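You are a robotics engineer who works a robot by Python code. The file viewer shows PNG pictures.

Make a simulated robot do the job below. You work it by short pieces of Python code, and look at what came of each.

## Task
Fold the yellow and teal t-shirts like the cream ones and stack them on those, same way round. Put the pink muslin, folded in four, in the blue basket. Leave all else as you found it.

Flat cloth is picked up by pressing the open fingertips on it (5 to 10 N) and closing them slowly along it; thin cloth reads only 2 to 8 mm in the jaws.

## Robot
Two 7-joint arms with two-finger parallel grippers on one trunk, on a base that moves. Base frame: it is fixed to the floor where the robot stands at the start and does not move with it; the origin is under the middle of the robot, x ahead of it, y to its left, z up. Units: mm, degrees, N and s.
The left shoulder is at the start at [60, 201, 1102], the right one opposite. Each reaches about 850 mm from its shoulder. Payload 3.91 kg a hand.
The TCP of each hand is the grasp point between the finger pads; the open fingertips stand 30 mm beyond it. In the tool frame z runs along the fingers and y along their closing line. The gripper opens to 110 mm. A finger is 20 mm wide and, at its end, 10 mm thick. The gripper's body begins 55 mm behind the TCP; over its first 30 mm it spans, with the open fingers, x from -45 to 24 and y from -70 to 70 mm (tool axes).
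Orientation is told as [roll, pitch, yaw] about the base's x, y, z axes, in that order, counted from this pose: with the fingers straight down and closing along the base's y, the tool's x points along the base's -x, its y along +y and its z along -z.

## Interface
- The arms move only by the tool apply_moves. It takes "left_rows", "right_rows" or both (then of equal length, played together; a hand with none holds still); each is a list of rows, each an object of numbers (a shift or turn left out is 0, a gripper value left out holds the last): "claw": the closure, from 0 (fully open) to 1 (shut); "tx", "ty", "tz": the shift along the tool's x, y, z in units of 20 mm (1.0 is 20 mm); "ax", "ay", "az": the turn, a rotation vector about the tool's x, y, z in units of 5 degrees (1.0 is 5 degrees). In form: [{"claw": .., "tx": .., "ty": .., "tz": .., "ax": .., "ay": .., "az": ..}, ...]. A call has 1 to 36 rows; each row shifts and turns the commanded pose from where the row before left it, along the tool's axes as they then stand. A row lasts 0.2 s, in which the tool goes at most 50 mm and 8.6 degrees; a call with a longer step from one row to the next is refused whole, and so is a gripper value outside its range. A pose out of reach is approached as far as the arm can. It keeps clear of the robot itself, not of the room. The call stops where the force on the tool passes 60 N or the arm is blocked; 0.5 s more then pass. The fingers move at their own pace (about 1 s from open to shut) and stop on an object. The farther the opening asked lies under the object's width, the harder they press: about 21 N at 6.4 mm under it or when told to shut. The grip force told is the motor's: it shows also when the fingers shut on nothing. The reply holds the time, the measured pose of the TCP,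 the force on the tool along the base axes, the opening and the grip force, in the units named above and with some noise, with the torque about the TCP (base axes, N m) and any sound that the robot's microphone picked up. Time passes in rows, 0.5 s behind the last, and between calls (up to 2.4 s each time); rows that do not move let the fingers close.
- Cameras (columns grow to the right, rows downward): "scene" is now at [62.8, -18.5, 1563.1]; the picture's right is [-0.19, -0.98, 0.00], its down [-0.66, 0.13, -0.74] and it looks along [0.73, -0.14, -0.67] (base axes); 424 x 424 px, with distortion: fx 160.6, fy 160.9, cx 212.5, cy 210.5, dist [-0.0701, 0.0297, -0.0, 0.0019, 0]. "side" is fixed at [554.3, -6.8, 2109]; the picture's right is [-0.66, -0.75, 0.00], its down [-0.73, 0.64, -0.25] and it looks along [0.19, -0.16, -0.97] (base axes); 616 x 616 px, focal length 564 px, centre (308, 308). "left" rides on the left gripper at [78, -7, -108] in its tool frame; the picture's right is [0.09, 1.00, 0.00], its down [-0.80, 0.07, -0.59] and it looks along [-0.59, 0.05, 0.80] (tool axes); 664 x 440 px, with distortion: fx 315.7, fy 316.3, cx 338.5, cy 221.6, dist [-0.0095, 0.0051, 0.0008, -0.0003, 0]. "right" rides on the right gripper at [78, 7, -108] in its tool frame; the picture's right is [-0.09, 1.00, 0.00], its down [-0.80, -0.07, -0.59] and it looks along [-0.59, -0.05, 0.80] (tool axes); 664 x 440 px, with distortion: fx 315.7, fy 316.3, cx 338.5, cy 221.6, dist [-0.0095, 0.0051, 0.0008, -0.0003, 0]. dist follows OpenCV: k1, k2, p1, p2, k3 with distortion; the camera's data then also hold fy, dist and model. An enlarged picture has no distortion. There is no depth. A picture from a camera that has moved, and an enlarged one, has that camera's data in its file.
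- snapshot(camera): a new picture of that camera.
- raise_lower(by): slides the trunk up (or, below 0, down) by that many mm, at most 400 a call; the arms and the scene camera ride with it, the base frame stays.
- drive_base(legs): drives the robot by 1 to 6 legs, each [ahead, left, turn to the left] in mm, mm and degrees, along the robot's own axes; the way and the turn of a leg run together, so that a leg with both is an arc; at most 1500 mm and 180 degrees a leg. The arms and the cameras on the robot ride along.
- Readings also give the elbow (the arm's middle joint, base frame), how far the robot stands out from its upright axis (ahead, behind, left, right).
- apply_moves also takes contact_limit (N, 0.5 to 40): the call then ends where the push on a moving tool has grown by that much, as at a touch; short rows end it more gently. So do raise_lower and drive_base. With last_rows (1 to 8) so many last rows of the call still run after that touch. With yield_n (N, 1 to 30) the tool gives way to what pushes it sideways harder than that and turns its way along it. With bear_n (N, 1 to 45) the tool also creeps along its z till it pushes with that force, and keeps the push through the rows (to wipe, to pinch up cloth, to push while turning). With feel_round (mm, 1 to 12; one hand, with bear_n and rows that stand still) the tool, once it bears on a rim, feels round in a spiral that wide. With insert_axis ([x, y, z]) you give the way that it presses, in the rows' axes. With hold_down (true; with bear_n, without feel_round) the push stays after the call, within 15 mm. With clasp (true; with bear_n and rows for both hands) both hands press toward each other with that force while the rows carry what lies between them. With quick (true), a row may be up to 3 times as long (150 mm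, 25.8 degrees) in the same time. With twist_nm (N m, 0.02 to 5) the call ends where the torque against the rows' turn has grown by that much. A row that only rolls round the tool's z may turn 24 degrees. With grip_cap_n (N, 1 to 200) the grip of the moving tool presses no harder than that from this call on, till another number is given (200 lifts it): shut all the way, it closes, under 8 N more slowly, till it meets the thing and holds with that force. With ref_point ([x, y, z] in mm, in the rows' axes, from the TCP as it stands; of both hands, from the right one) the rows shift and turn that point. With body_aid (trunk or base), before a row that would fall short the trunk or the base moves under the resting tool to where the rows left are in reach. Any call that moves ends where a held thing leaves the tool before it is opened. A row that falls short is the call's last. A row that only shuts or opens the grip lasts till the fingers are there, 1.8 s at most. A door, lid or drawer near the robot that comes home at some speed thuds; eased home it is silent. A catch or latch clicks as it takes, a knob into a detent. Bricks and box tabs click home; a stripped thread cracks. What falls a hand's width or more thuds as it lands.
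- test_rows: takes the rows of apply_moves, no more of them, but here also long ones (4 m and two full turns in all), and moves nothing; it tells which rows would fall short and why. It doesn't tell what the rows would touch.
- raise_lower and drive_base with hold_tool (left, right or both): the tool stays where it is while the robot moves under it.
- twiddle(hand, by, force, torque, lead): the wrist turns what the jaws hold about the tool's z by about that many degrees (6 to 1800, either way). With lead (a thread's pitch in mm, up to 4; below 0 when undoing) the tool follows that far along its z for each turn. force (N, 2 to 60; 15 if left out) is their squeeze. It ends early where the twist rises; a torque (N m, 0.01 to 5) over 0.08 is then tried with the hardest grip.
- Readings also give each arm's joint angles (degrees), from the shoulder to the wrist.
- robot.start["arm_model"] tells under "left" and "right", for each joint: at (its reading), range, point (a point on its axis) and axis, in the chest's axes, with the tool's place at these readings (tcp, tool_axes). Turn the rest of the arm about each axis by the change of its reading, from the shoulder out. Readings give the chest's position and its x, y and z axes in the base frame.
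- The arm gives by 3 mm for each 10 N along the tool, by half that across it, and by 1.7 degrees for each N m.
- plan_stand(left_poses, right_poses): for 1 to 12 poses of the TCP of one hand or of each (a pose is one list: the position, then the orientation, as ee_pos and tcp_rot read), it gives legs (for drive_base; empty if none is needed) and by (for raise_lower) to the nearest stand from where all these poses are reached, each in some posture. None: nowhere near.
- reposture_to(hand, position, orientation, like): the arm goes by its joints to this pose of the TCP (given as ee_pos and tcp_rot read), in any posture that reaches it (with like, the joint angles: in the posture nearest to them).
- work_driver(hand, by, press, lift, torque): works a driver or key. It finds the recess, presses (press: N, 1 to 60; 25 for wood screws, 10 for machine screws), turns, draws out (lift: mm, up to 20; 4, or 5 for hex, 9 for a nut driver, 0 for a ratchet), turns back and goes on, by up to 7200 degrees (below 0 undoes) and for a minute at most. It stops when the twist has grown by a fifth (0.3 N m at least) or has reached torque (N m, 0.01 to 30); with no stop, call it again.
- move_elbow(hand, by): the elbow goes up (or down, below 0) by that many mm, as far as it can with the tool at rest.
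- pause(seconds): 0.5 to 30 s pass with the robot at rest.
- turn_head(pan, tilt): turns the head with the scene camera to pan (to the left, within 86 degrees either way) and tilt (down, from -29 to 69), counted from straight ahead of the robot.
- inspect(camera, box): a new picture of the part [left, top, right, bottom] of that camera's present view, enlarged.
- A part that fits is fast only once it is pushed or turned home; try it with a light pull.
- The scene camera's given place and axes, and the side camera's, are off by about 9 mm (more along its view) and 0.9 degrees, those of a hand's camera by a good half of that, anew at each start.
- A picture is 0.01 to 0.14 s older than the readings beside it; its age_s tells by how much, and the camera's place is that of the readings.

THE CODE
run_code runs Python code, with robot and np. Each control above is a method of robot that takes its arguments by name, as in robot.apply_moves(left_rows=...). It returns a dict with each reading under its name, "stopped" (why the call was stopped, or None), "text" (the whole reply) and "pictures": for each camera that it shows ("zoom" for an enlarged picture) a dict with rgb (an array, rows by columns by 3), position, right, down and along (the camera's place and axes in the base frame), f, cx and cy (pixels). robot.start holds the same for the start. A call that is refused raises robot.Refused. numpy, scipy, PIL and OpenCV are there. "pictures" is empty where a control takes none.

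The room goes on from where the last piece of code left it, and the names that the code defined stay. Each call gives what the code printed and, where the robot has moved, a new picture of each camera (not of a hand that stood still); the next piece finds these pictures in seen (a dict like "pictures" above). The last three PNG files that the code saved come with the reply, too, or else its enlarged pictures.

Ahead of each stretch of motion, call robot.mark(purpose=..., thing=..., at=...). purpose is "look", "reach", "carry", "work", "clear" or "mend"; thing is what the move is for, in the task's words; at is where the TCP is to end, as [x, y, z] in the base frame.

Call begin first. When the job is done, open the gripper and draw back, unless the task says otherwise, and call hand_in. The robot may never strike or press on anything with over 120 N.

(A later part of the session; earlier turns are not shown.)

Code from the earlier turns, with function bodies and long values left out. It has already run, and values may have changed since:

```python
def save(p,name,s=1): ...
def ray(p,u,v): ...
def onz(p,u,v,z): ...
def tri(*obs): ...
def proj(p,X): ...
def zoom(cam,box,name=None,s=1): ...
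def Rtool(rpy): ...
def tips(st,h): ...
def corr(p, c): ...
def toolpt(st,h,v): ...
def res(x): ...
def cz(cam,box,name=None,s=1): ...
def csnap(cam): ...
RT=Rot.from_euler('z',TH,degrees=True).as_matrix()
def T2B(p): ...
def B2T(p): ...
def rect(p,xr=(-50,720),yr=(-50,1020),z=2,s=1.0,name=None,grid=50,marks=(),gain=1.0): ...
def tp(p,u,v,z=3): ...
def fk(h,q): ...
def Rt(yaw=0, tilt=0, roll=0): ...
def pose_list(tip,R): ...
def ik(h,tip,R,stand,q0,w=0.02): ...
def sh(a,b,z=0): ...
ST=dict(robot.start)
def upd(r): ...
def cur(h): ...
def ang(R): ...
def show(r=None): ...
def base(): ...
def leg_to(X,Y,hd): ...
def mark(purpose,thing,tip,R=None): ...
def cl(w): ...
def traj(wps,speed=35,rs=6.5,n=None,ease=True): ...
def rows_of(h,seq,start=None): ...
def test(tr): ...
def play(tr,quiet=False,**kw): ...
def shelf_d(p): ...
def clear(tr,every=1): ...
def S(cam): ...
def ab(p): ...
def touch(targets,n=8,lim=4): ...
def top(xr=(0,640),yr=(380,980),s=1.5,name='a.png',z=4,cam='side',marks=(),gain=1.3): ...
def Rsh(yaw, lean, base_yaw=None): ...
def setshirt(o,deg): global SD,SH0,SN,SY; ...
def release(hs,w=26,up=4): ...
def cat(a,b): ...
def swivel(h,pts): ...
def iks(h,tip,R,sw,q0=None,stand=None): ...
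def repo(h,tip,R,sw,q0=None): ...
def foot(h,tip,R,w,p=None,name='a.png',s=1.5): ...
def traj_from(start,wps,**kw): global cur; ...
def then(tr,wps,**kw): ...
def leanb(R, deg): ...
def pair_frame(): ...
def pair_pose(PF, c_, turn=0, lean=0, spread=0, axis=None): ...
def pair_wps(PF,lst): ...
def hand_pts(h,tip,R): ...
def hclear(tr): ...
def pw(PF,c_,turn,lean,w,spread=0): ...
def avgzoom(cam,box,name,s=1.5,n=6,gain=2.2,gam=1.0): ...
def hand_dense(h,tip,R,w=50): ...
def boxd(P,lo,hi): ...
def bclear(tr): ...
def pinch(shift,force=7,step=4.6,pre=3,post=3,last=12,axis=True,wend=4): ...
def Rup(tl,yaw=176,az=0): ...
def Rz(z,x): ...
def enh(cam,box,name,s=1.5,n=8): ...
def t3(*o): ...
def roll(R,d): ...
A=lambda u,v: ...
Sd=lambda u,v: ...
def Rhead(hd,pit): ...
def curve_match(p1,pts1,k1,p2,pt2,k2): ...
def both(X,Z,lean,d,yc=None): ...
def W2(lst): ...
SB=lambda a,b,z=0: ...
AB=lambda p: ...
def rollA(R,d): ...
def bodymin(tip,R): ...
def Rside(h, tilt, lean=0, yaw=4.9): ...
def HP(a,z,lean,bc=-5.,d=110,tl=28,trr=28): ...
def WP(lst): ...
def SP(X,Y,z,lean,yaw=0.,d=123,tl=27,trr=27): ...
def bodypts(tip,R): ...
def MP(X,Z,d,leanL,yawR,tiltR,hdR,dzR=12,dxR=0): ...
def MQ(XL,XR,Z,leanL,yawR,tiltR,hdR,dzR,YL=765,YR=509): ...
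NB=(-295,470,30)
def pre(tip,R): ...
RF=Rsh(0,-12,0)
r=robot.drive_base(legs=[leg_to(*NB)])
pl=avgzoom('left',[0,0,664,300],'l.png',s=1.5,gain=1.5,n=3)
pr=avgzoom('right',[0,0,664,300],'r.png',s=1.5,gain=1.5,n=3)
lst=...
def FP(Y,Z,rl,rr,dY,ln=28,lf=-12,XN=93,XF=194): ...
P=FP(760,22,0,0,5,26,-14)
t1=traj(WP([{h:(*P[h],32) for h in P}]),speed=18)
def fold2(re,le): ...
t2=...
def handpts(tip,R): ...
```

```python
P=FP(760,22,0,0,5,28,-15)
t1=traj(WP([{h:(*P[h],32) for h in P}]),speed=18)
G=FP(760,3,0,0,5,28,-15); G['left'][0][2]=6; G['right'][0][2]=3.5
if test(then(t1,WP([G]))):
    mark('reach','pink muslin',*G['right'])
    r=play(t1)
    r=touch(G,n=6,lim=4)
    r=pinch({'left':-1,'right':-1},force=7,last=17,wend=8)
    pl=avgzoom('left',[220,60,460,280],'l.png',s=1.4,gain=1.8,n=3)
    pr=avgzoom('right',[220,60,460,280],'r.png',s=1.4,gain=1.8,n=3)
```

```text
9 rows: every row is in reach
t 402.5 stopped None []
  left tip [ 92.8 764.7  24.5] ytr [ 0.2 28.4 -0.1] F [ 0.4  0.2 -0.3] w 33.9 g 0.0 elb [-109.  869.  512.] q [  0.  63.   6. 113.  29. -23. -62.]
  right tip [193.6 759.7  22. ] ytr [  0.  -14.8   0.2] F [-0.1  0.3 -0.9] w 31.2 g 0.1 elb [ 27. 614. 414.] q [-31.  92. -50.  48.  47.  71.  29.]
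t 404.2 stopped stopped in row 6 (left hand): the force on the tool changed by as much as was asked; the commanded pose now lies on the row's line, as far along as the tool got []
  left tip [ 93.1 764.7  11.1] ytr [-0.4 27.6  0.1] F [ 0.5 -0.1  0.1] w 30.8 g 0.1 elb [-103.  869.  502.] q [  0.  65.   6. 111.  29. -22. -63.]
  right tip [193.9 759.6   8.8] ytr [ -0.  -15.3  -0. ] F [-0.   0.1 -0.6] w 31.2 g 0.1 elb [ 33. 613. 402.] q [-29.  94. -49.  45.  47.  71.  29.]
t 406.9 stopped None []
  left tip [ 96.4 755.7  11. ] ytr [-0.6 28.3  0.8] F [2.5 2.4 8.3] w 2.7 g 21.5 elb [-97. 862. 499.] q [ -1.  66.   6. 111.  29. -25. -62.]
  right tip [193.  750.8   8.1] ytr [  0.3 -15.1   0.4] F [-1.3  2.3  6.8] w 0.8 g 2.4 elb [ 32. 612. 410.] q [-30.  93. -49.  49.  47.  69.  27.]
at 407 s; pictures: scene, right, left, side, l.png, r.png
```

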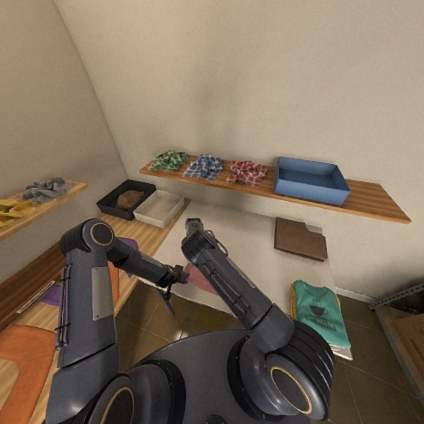

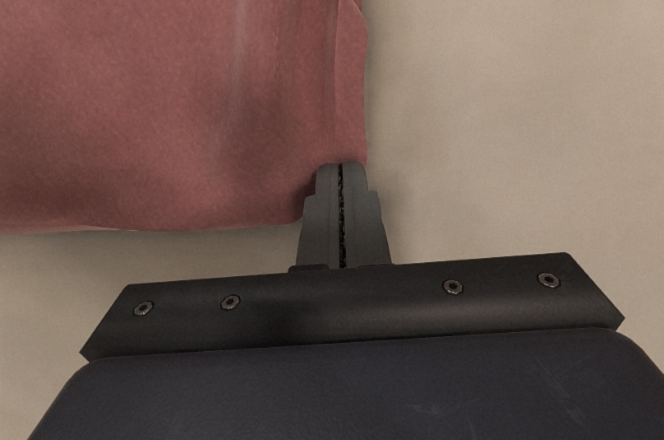

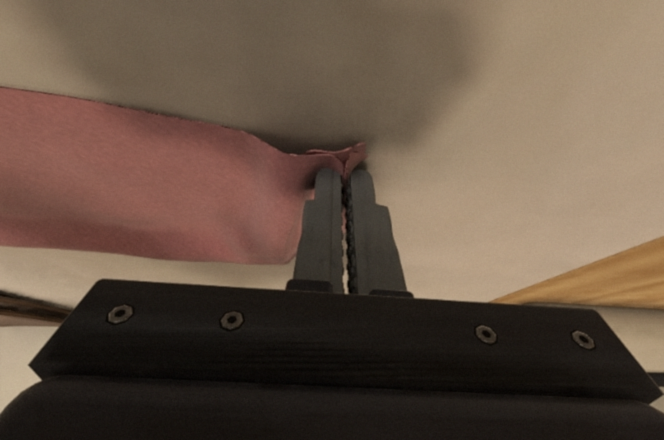

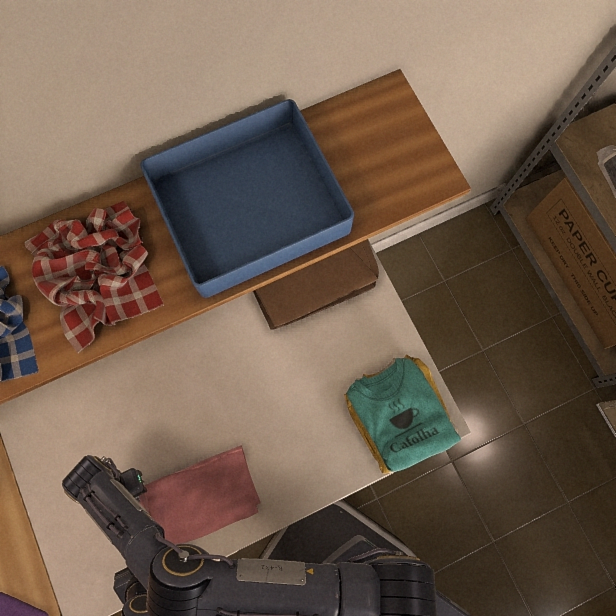

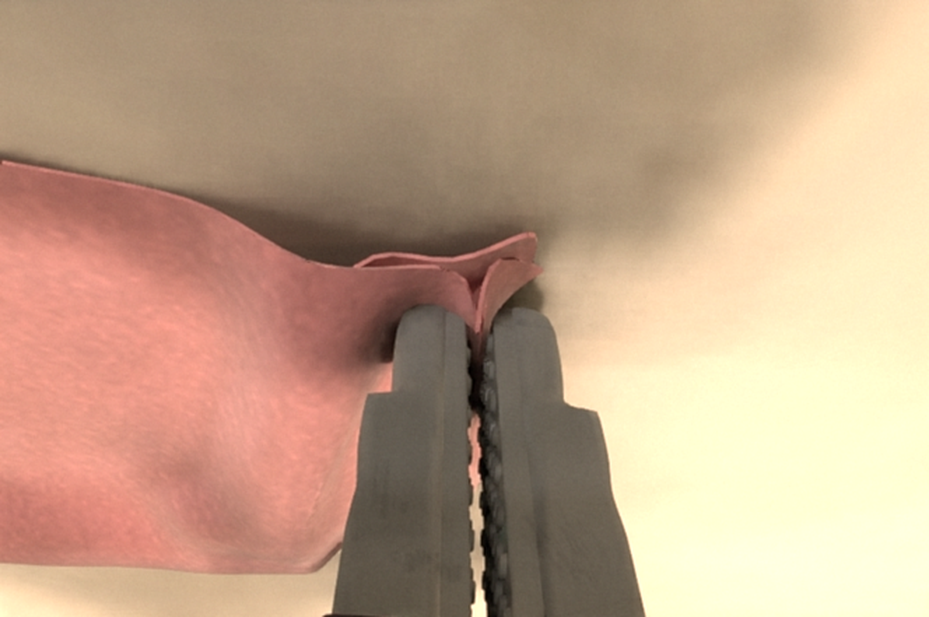

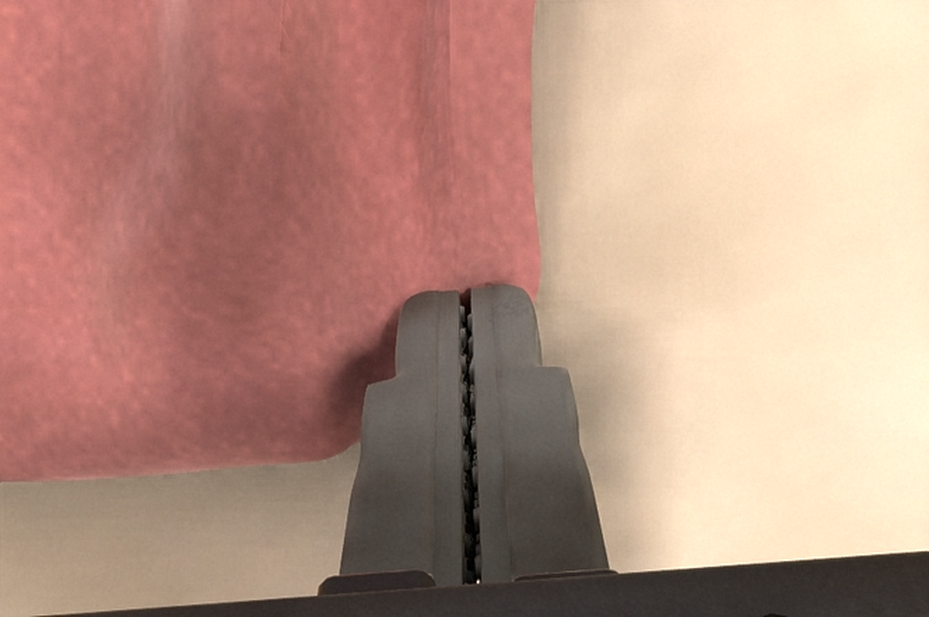

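```python
tl_,Rl=cur('left'); trr,Rr_=cur('right')
mark('mend','pink muslin',trr+[0,8,28],Rr_)
tr=traj({'left':[(tl_+[0,4,4],Rl,22)],'right':[(trr+[0,0,8],Rr_,14)]},n=3)
tr=then(tr,{'left':[(tl_+[-4,8,30],Rsh(0,24,0),50)],'right':[(trr+[0,6,32],Rsh(0,-14,0),50)]},speed=10)
r=play(tr)
pl=avgzoom('left',[0,0,664,300],'l.png',s=1.5,gain=1.5,n=3)
pr=avgzoom('right',[0,0,664,300],'r.png',s=1.5,gain=1.5,n=3)
top(xr=(-20,300),yr=(400,860),s=2.2,name='a.png',z=7)
```

```text
t 409.0 stopped None []
  left tip [ 91.4 762.4  37.1] ytr [ 0.1 23.5 -0.4] F [ 0.3  0.1 -0.2] w 49.9 g 0.1 elb [-98. 825. 545.] q [-10.  60.  -2. 111.  39. -13. -64.]
  right tip [193.3 754.7  37. ] ytr [ -0.4 -14.2  -0.6] F [-0.1  0.1 -1.2] w 49.5 g 0.1 elb [ 23. 614. 430.] q [-32.  90. -49.  50.  45.  71.  29.]
at 409 s; pictures: scene, right, left, side, l.png, r.png, a.png
```

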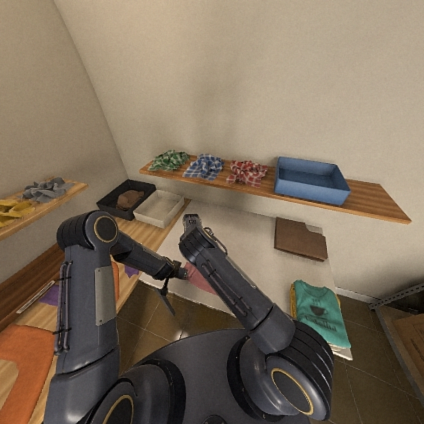

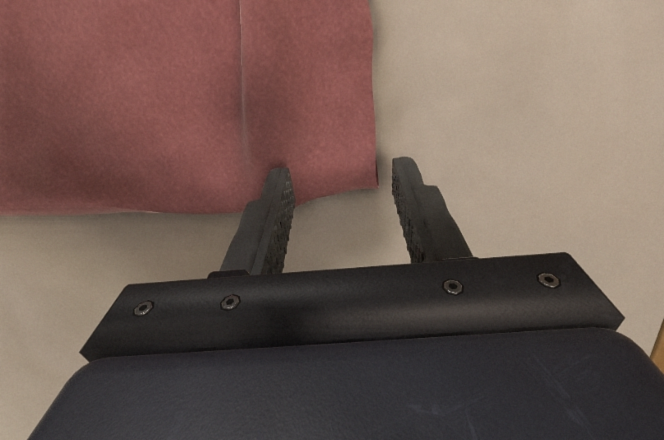

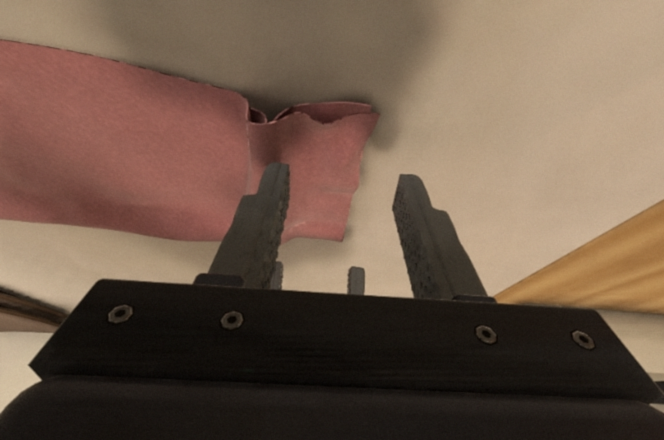

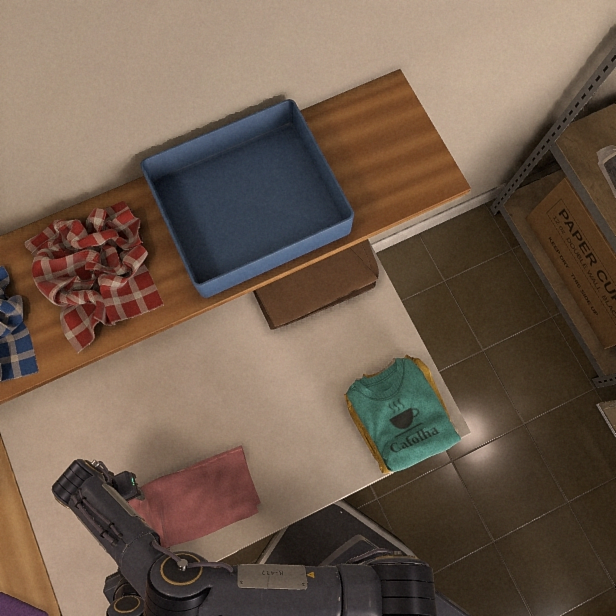

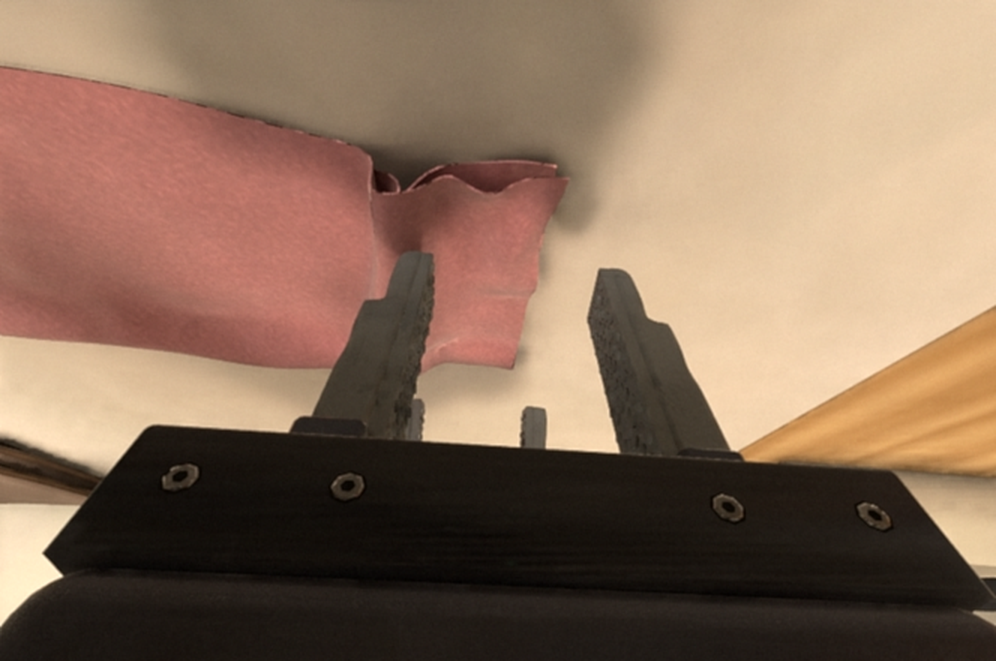

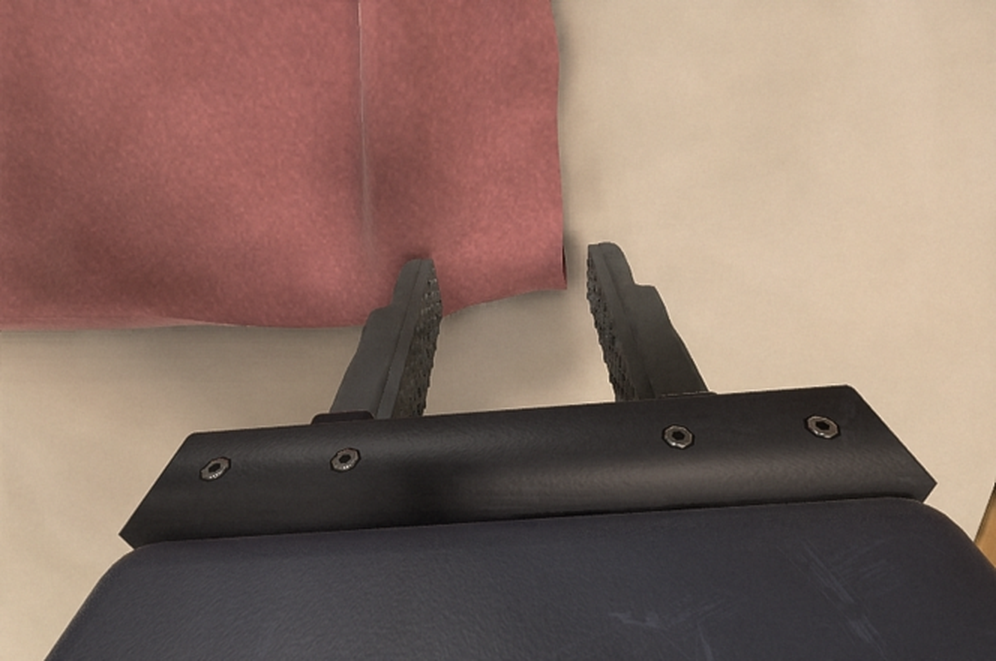

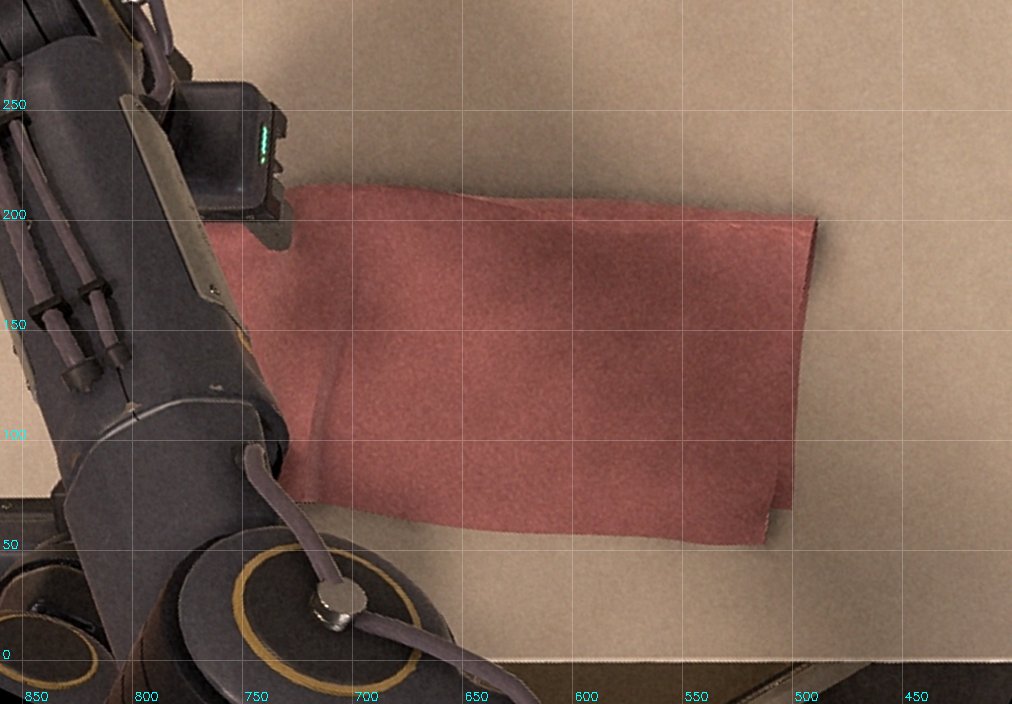

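```python
RM=Rsh(-4,32,-4); CM=np.array([148,646,0.])
tr=traj({'right':[(np.array([180,705,52.]),Rsh(-2,8,-2),60),(CM+[0,0,26],RM,66)],
         'left':[(np.array([62,815,100.]),Rsh(0,25,10),50),(np.array([30,880,190.]),Rsh(5,28,25),50)]},speed=24,rs=6)
clear(tr)
print(min(np.linalg.norm(handpts(*a[:2])[:,None]-handpts(*b[:2])[None],axis=2).min() for a,b in zip(tr['left'],tr['right'])))
if test(tr):
    mark('reach','pink muslin',CM+[0,0,11],RM)
    r=play(tr)
    foot('right',CM+[0,0,11],RM,66,name='fr.png')
    top(xr=(-20,300),yr=(400,860),s=2.2,name='a.png',z=7)
    top(xr=(-20,300),yr=(400,860),s=2.2,name='b.png',z=7,cam='scene')
    print(ST['right_force'],ST['right_torque'])
```

```text
right wrist-shelf 197 forearm-shelf 197 ik err 0.0 q end [-67.  92. -49. 105.  58.   9.  29.] elbow [-176.  645.  465.] wrist [ 24. 655. 225.]
left wrist-shelf 435 forearm-shelf 435 ik err 0.0 q end [-32.  34. -37. 122.  41.   3. -67.] elbow [-207.  755.  666.] wrist [-70. 833. 398.]
wrist-wrist 206 elbows 220
13.93532463451349
11 rows: every row is in reach
t 411.7 stopped None []
  left tip [ 29.3 880.7 190.1] ytr [ 2.8 25.9 10. ] F [0.3 0.1 0. ] w 49.9 g 0.0 elb [-208.  751.  667.] q [-33.  34. -39. 122.  42.   4. -66.]
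  right tip [148.4 645.5  26.2] ytr [-4.2 32.   0.3] F [ 0.1 -0.2 -0.3] w 65.5 g 0.0 elb [-174.  645.  469.] q [-67.  91. -49. 106.  59.   8.  28.]
[0.1, -0.2, -0.3] [0.0, -0.02, 0.01]
at 412 s; pictures: scene, right, left, side, fr.png, a.png, b.png
```

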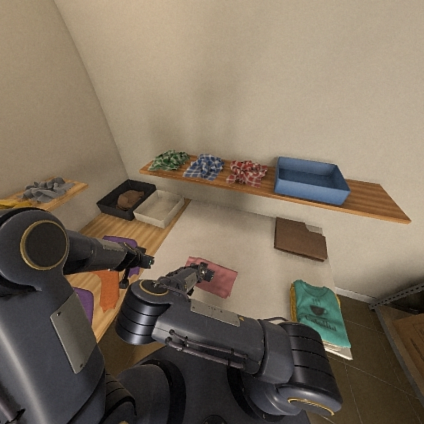

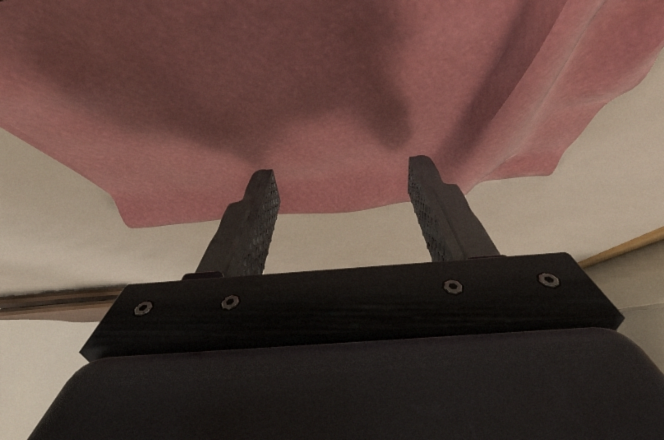

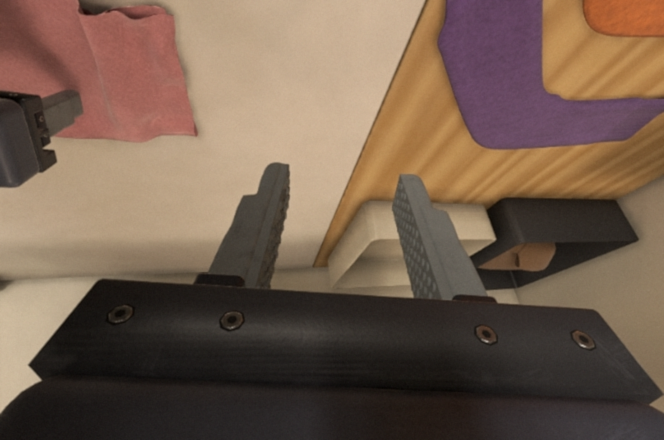

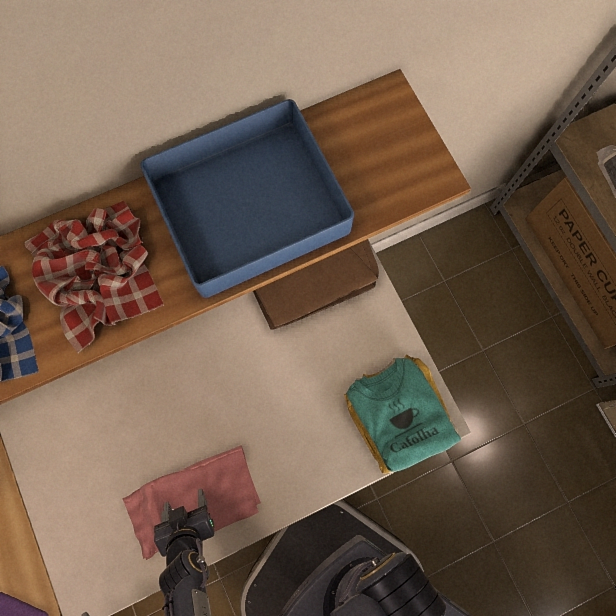

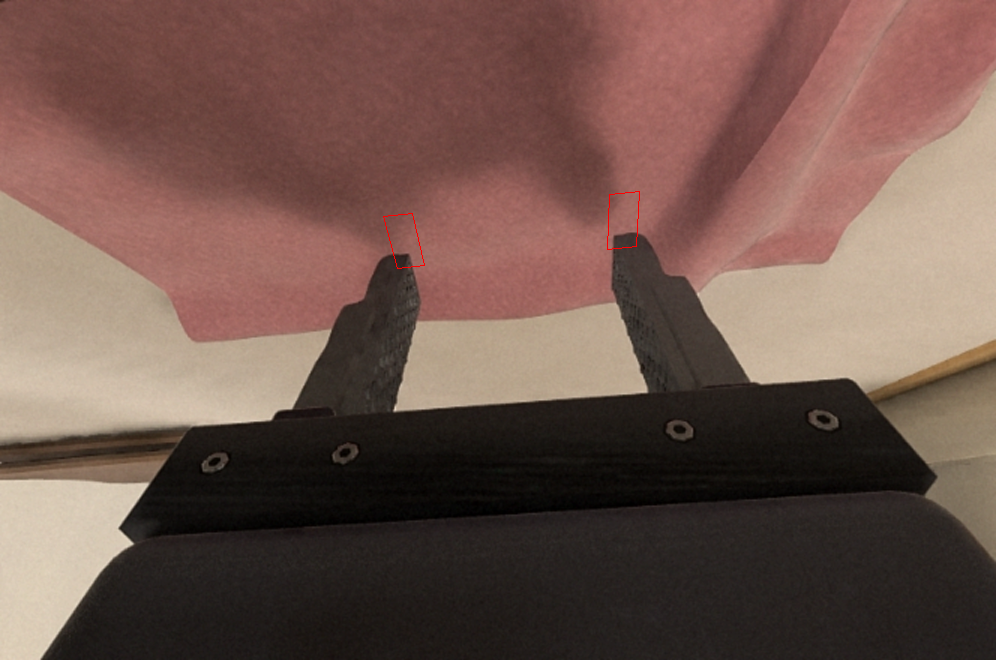

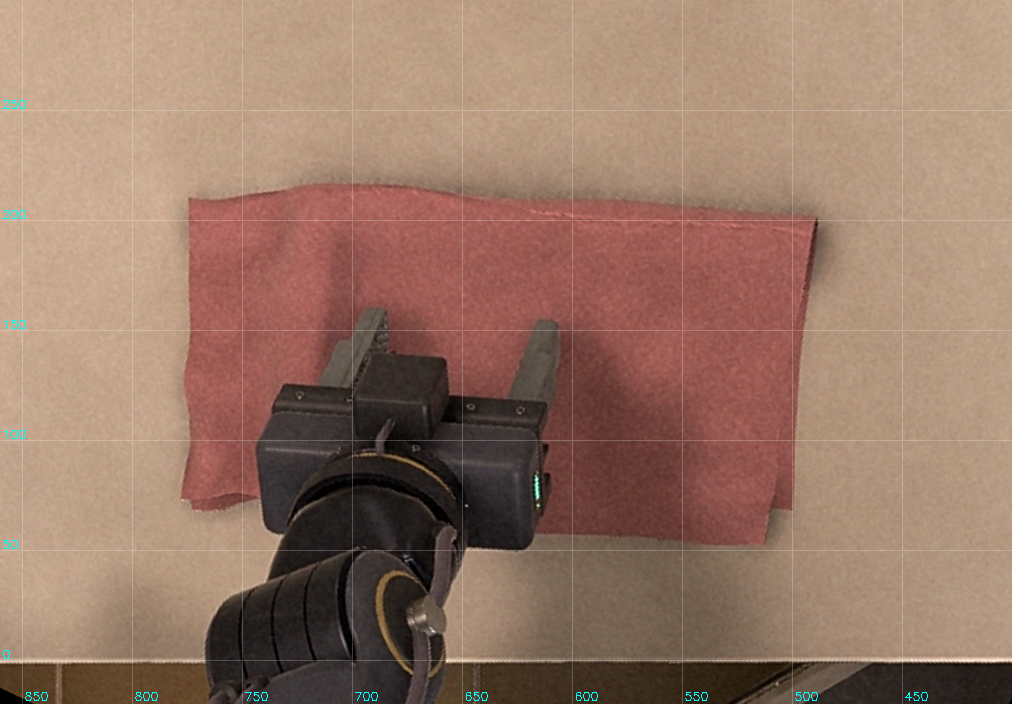

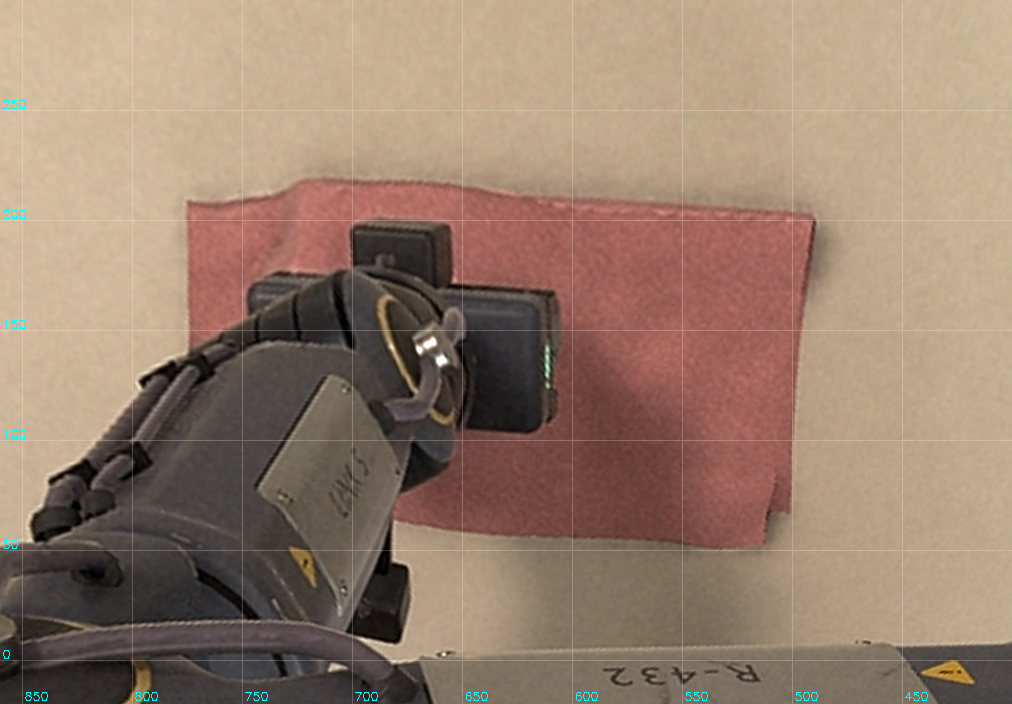

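```python
print(cur('right'), base())
```

```text
(array([148.38231069, 645.50489417,  26.15890586]), array([[-0.84577064,  0.07047001,  0.52887238],
       [ 0.06210951,  0.99750402, -0.0335879 ],
       [-0.52991926,  0.00444035, -0.84803647]])) [-290.5999117   467.18585308   30.3         367.6       ]
at 412 s; pictures: none, as the robot has not moved
```

```python
p=top((0,320),(440,840),2.5,'a.png',z=7)
ph=csnap('right');save(ph,'b.png',1.5)
print({k:v for k,v in ST.items() if k.startswith('right')})
```

```text
{'right_ee_pos': [626.1, 265.4, 827.6], 'right_tcp_rot': [0.3, -32.0, -19.1], 'right_force': [0.1, -0.2, -0.3], 'right_torque': [0.0, -0.02, 0.01], 'right_grip_width': 65.5, 'right_gripper_force': 0.0, 'right_joint angles': [-66.8, 91.0, -48.8, 105.8, 58.9, 7.6, 28.0], 'right_elbow': [330.0, 343.0, 1245.0], "right joints allow a turn about the tool's z of": [30.0, -320.0], 'right_mean force': [0.59, 0.13, -0.67]}
at 412 s; pictures: a.png, b.png
```

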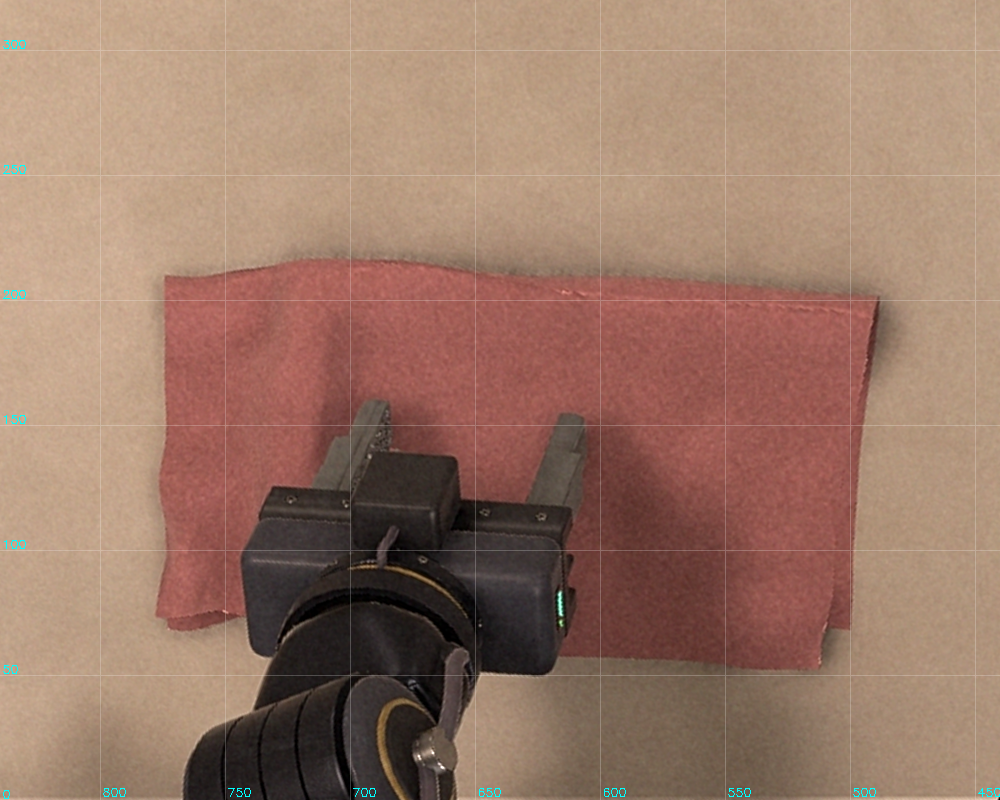

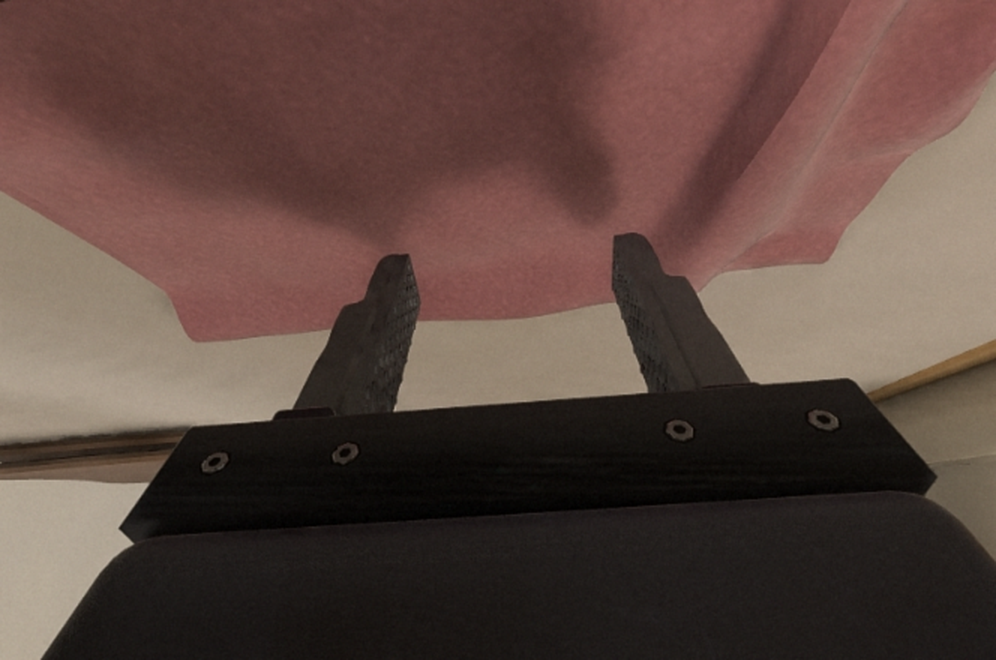

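```python
mark('reach','pink muslin',(148,646,9),RM)
r=touch({'right':((148,646,6),RM)},n=7,lim=5)
print(cur('right'))
print(r['text'])
```

```text
t 413.6 stopped stopped in row 7 (right hand): the force on the tool changed by as much as was asked; the commanded pose now lies on the row's line, as far along as the tool got []
  left tip [ 29.3 880.5 189.7] ytr [ 2.8 25.9 10. ] F [ 0.3 -0.1 -0.3] w 49.9 g 0.1 elb [-208.  751.  667.] q [-33.  34. -39. 122.  42.   4. -66.]
  right tip [147.6 646.3  11. ] ytr [-3.9 32.2 -0.3] F [ 0.   0.2 -0.1] w 65.5 g 0.0 elb [-174.  649.  454.] q [-66.  94. -48. 104.  59.   8.  29.]
(array([147.56612033, 646.2738904 ,  11.014553  ]), array([[-0.84423362,  0.07079802,  0.53127887],
       [ 0.05755407,  0.99748083, -0.04146708],
       [-0.53287628, -0.00443064, -0.84618157]]))
t: 413.6
left_ee_pos: [572.8, 515.7, 992.3]
left_tcp_rot: [10.0, -25.9, -12.1]
left_force: [0.3, -0.2, -0.3]
left_torque: [0.01, 0.03, 0.01]
left_grip_width: 49.9
left_gripper_force: 0.1
left_joint angles: [-33.3, 33.7, -38.6, 121.6, 41.6, 4.2, -66.3]
left_elbow: [324.0, 454.0, 1443.0]
right_ee_pos: [625.5, 266.6, 812.4]
right_tcp_rot: [-0.3, -32.2, -18.8]
right_force: [0.1, 0.2, -0.1]
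right_torque: [-0.01, -0.01, -0.01]
right_grip_width: 65.5
right_gripper_force: 0.0
right_joint angles: [-66.5, 93.6, -48.3, 104.2, 59.2, 7.5, 29.2]
right_elbow: [331.0, 347.0, 1230.0]
right joints allow a turn about the tool's z of: [40.0, -330.0]
trunk travel left (down, up): [-588.0, 2.0]
robot x, y, heading: [171.1, 200.9, 15.5]
stands out: [510.0, 290.0, 300.0, 290.0]
chest position: [170.2, 204.0, 1143.5]
chest axes: [[0.9643, 0.2647, -0.0017], [-0.2647, 0.9643, -0.0009], [0.0014, 0.0013, 1.0]]
head pan, tilt: [-11.2, 42.1]
stopped in row 7 (right hand): the force on the tool changed by as much as was asked; the commanded pose now lies on the row's line, as far along as the tool got
at 414 s; pictures: scene, right, side
```

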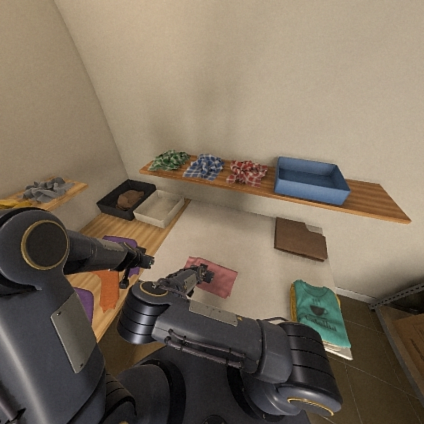

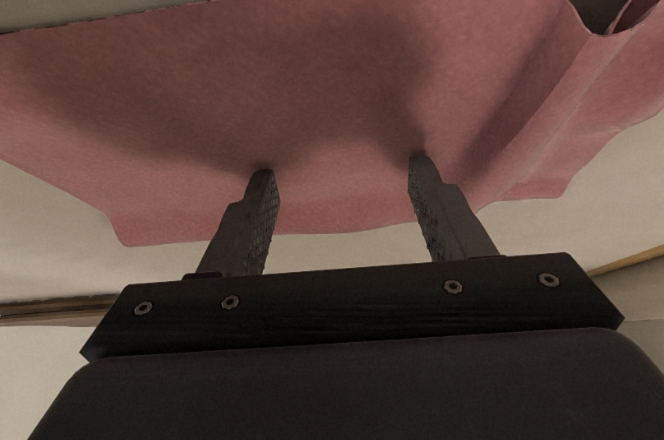

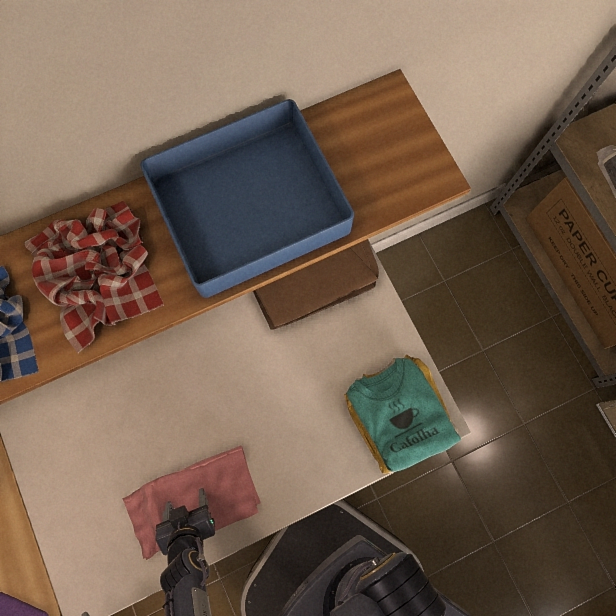

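```python
mark('work','pink muslin',(148,646,9),RM)
ax=cur('right')[1].T@np.array([0,0,-1.])
r=upd(robot.apply_moves(right_rows=[{'tx':0.0}]*5,bear_n=9,insert_axis=[float(round(v,3)) for v in ax],hold_down=True));show(r)
print({k:v for k,v in ST.items() if k.startswith('right') and ('force' in k or 'torque' in k)})
F=np.array(ST['right_force']);Tq=np.array(ST['right_torque'])
Rb=RT@cur('right')[1]
print('tool F',Rb.T@F,'tool T',Rb.T@Tq)
print('table F',RT.T@F,'table T',RT.T@Tq)
```

```text
t 414.8 stopped None []
  left tip [ 29.3 880.4 189.6] ytr [ 2.8 25.9 10. ] F [ 0.4 -0.1 -0.4] w 49.9 g 0.1 elb [-207.  751.  667.] q [-33.  34. -38. 122.  42.   4. -66.]
  right tip [147.7 646.5  10.6] ytr [-4.  32.5 -0.1] F [-1.  -1.2  9.5] w 65.5 g 0.1 elb [-174.  649.  453.] q [-66.  94. -48. 104.  59.   7.  29.]
{'right_force': [-1.3, -0.9, 9.5], 'right_torque': [0.03, -0.11, -0.02], 'right_gripper_force': 0.1, 'right_mean force': [-0.94, -0.62, 8.77]}
tool F [-4.31292015 -1.28743147 -8.51417876] tool T [-0.04324243 -0.09426225  0.05142684]
table F [-1.02486939 -1.2040111   9.5       ] table T [ 0.05727589 -0.09858738 -0.02      ]
at 415 s; pictures: scene, side
```

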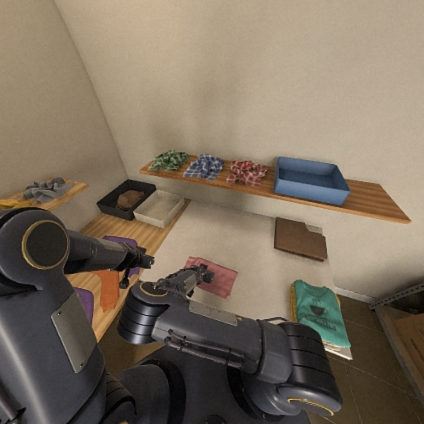

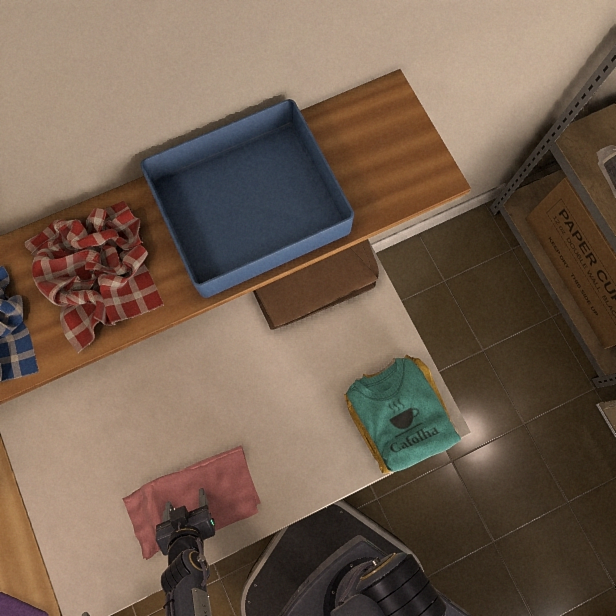

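```python
r=pinch({'right':0},force=9,step=4.6,pre=1,post=3,last=18,wend=8)
print(ST['right_grip_width'],ST['right_gripper_force'])
p=top((0,320),(440,840),2.5,'a.png',z=7)
ph=csnap('right');save(ph,'b.png',1.5)
```

```text
t 424.4 stopped None []
  left tip [ 29.2 880.5 189.8] ytr [ 2.8 25.9 10. ] F [ 0.3 -0.  -0.4] w 49.9 g 0.0 elb [-207.  751.  667.] q [-33.  34. -39. 122.  42.   4. -66.]
  right tip [148.  647.   10.6] ytr [-3.5 32.5 -0.4] F [-0.2 -0.4  8.9] w 8.2 g 3.5 elb [-174.  649.  452.] q [-66.  94. -48. 104.  59.   7.  29.]
8.2 3.5
at 424 s; pictures: scene, right, side, a.png, b.png
```

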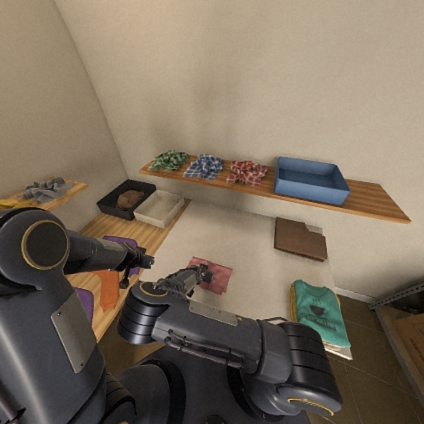

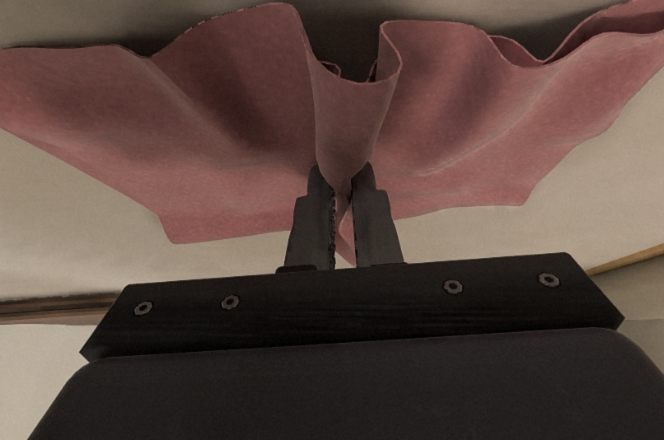

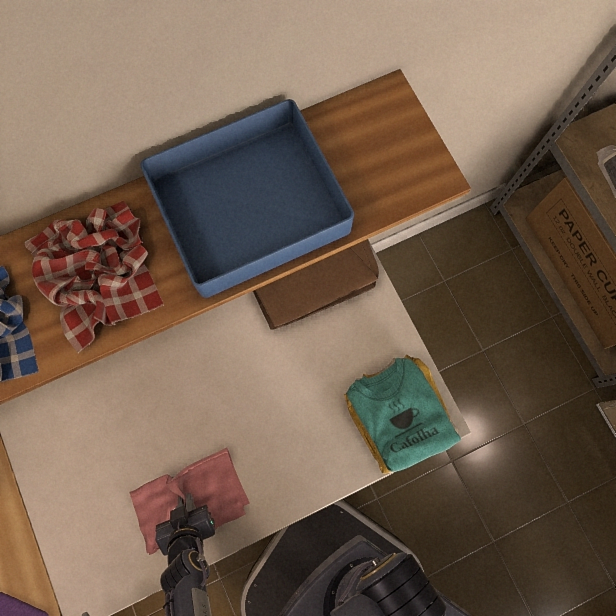

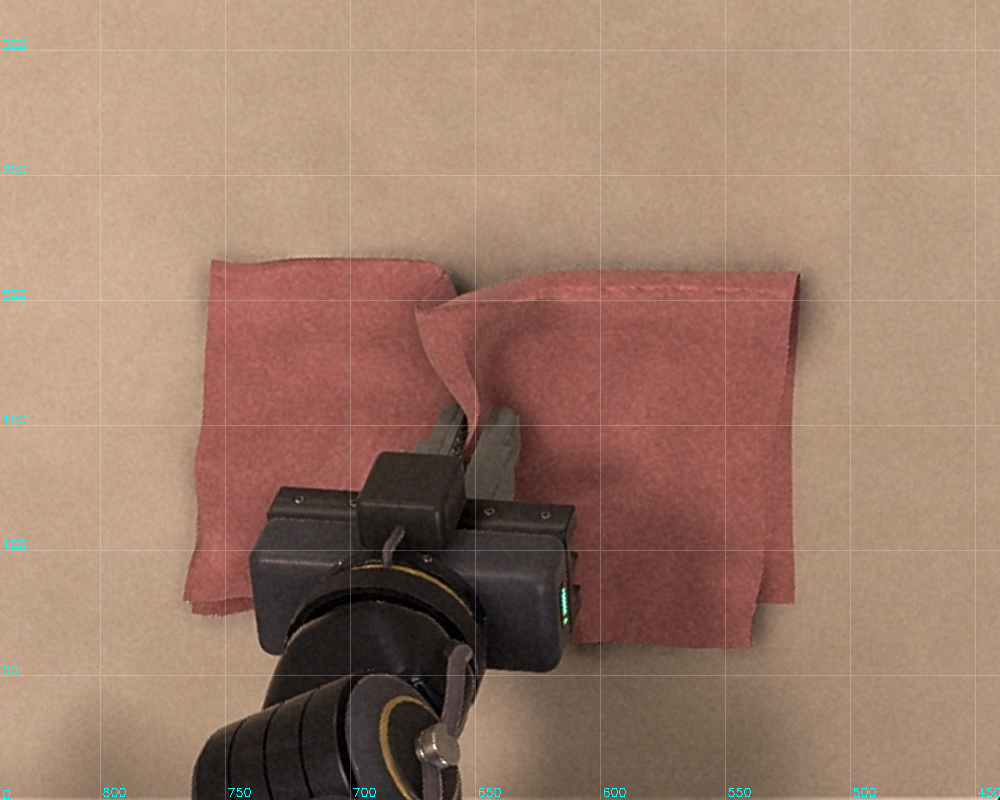

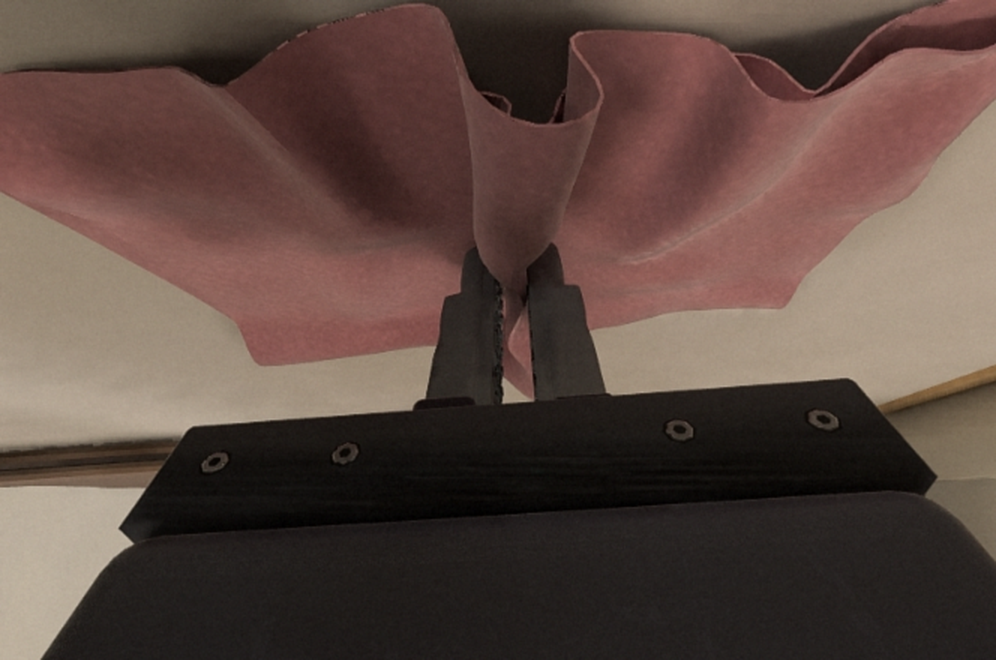

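```python
p0,R0=cur('right')
tr=traj({'right':[((148,647,100),R0),((148,640,215),R0)]},speed=16)
test(tr);clear(tr)
print(base(), robot.start['arm_model']['right'].keys() if isinstance(robot.start['arm_model']['right'],dict) else type(robot.start['arm_model']['right']))
```

```text
15 rows: every row is in reach
right wrist-shelf 395 forearm-shelf 395 ik err 0.0 q end [-84.  76. -74. 112.  45.  33.  30.] elbow [-248.  583.  554.] wrist [ 22. 649. 413.]
[-290.5999117   467.18585308   30.4         367.6       ] dict_keys(['at', 'range', 'point', 'axis', 'slides', 'tcp', 'tool_axes'])
at 424 s; pictures: scene, side
```

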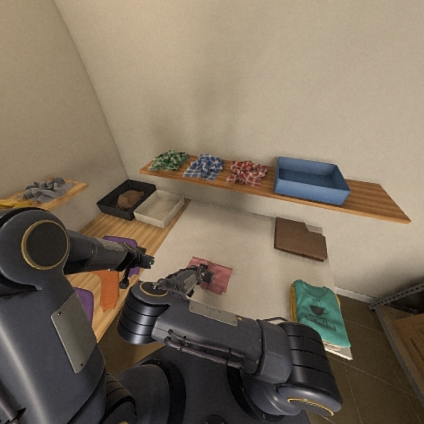

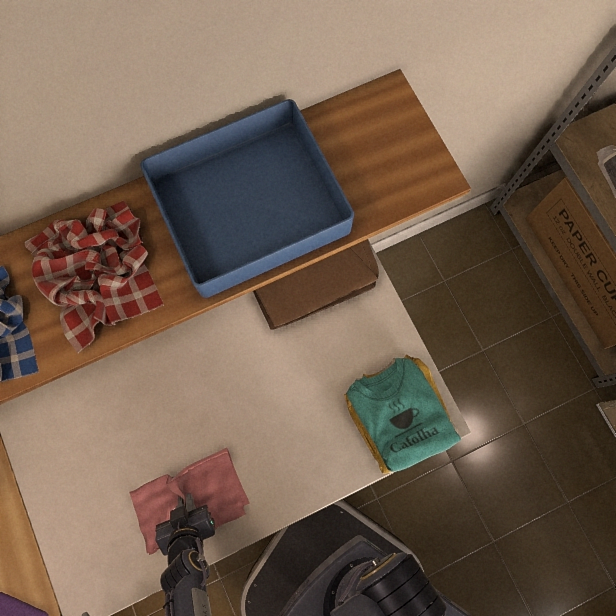

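```python
p0,R0=cur('right')
Rl=Rsh(-4,32,-4)
tr=traj({'right':[((148,647,100),Rl),((152,642,225),Rl)]},speed=14)
mark('work','pink muslin',(152,642,225),Rl)
if test(tr): r=play(tr)
ph=csnap('right');save(ph,'b.png',1.5)
pl=csnap('left');save(pl,'c.png',1.5)
p=top((0,320),(440,840),2.5,'a.png',z=120)
```

```text
18 rows: every row is in reach
t 428.5 stopped None []
  left tip [ 29.4 880.5 189.7] ytr [ 2.8 25.9 10. ] F [ 0.3  0.1 -0.4] w 49.9 g 0.3 elb [-207.  751.  667.] q [-33.  34. -39. 122.  42.   4. -66.]
  right tip [153.  641.1 220.6] ytr [-4.3 31.8  0.3] F [ 0.3  0.1 -0.9] w 2.7 g 18.4 elb [-235.  576.  572.] q [-82.  73. -72. 111.  40.  32.  33.]
at 429 s; pictures: scene, right, side, b.png, c.png, a.png
```

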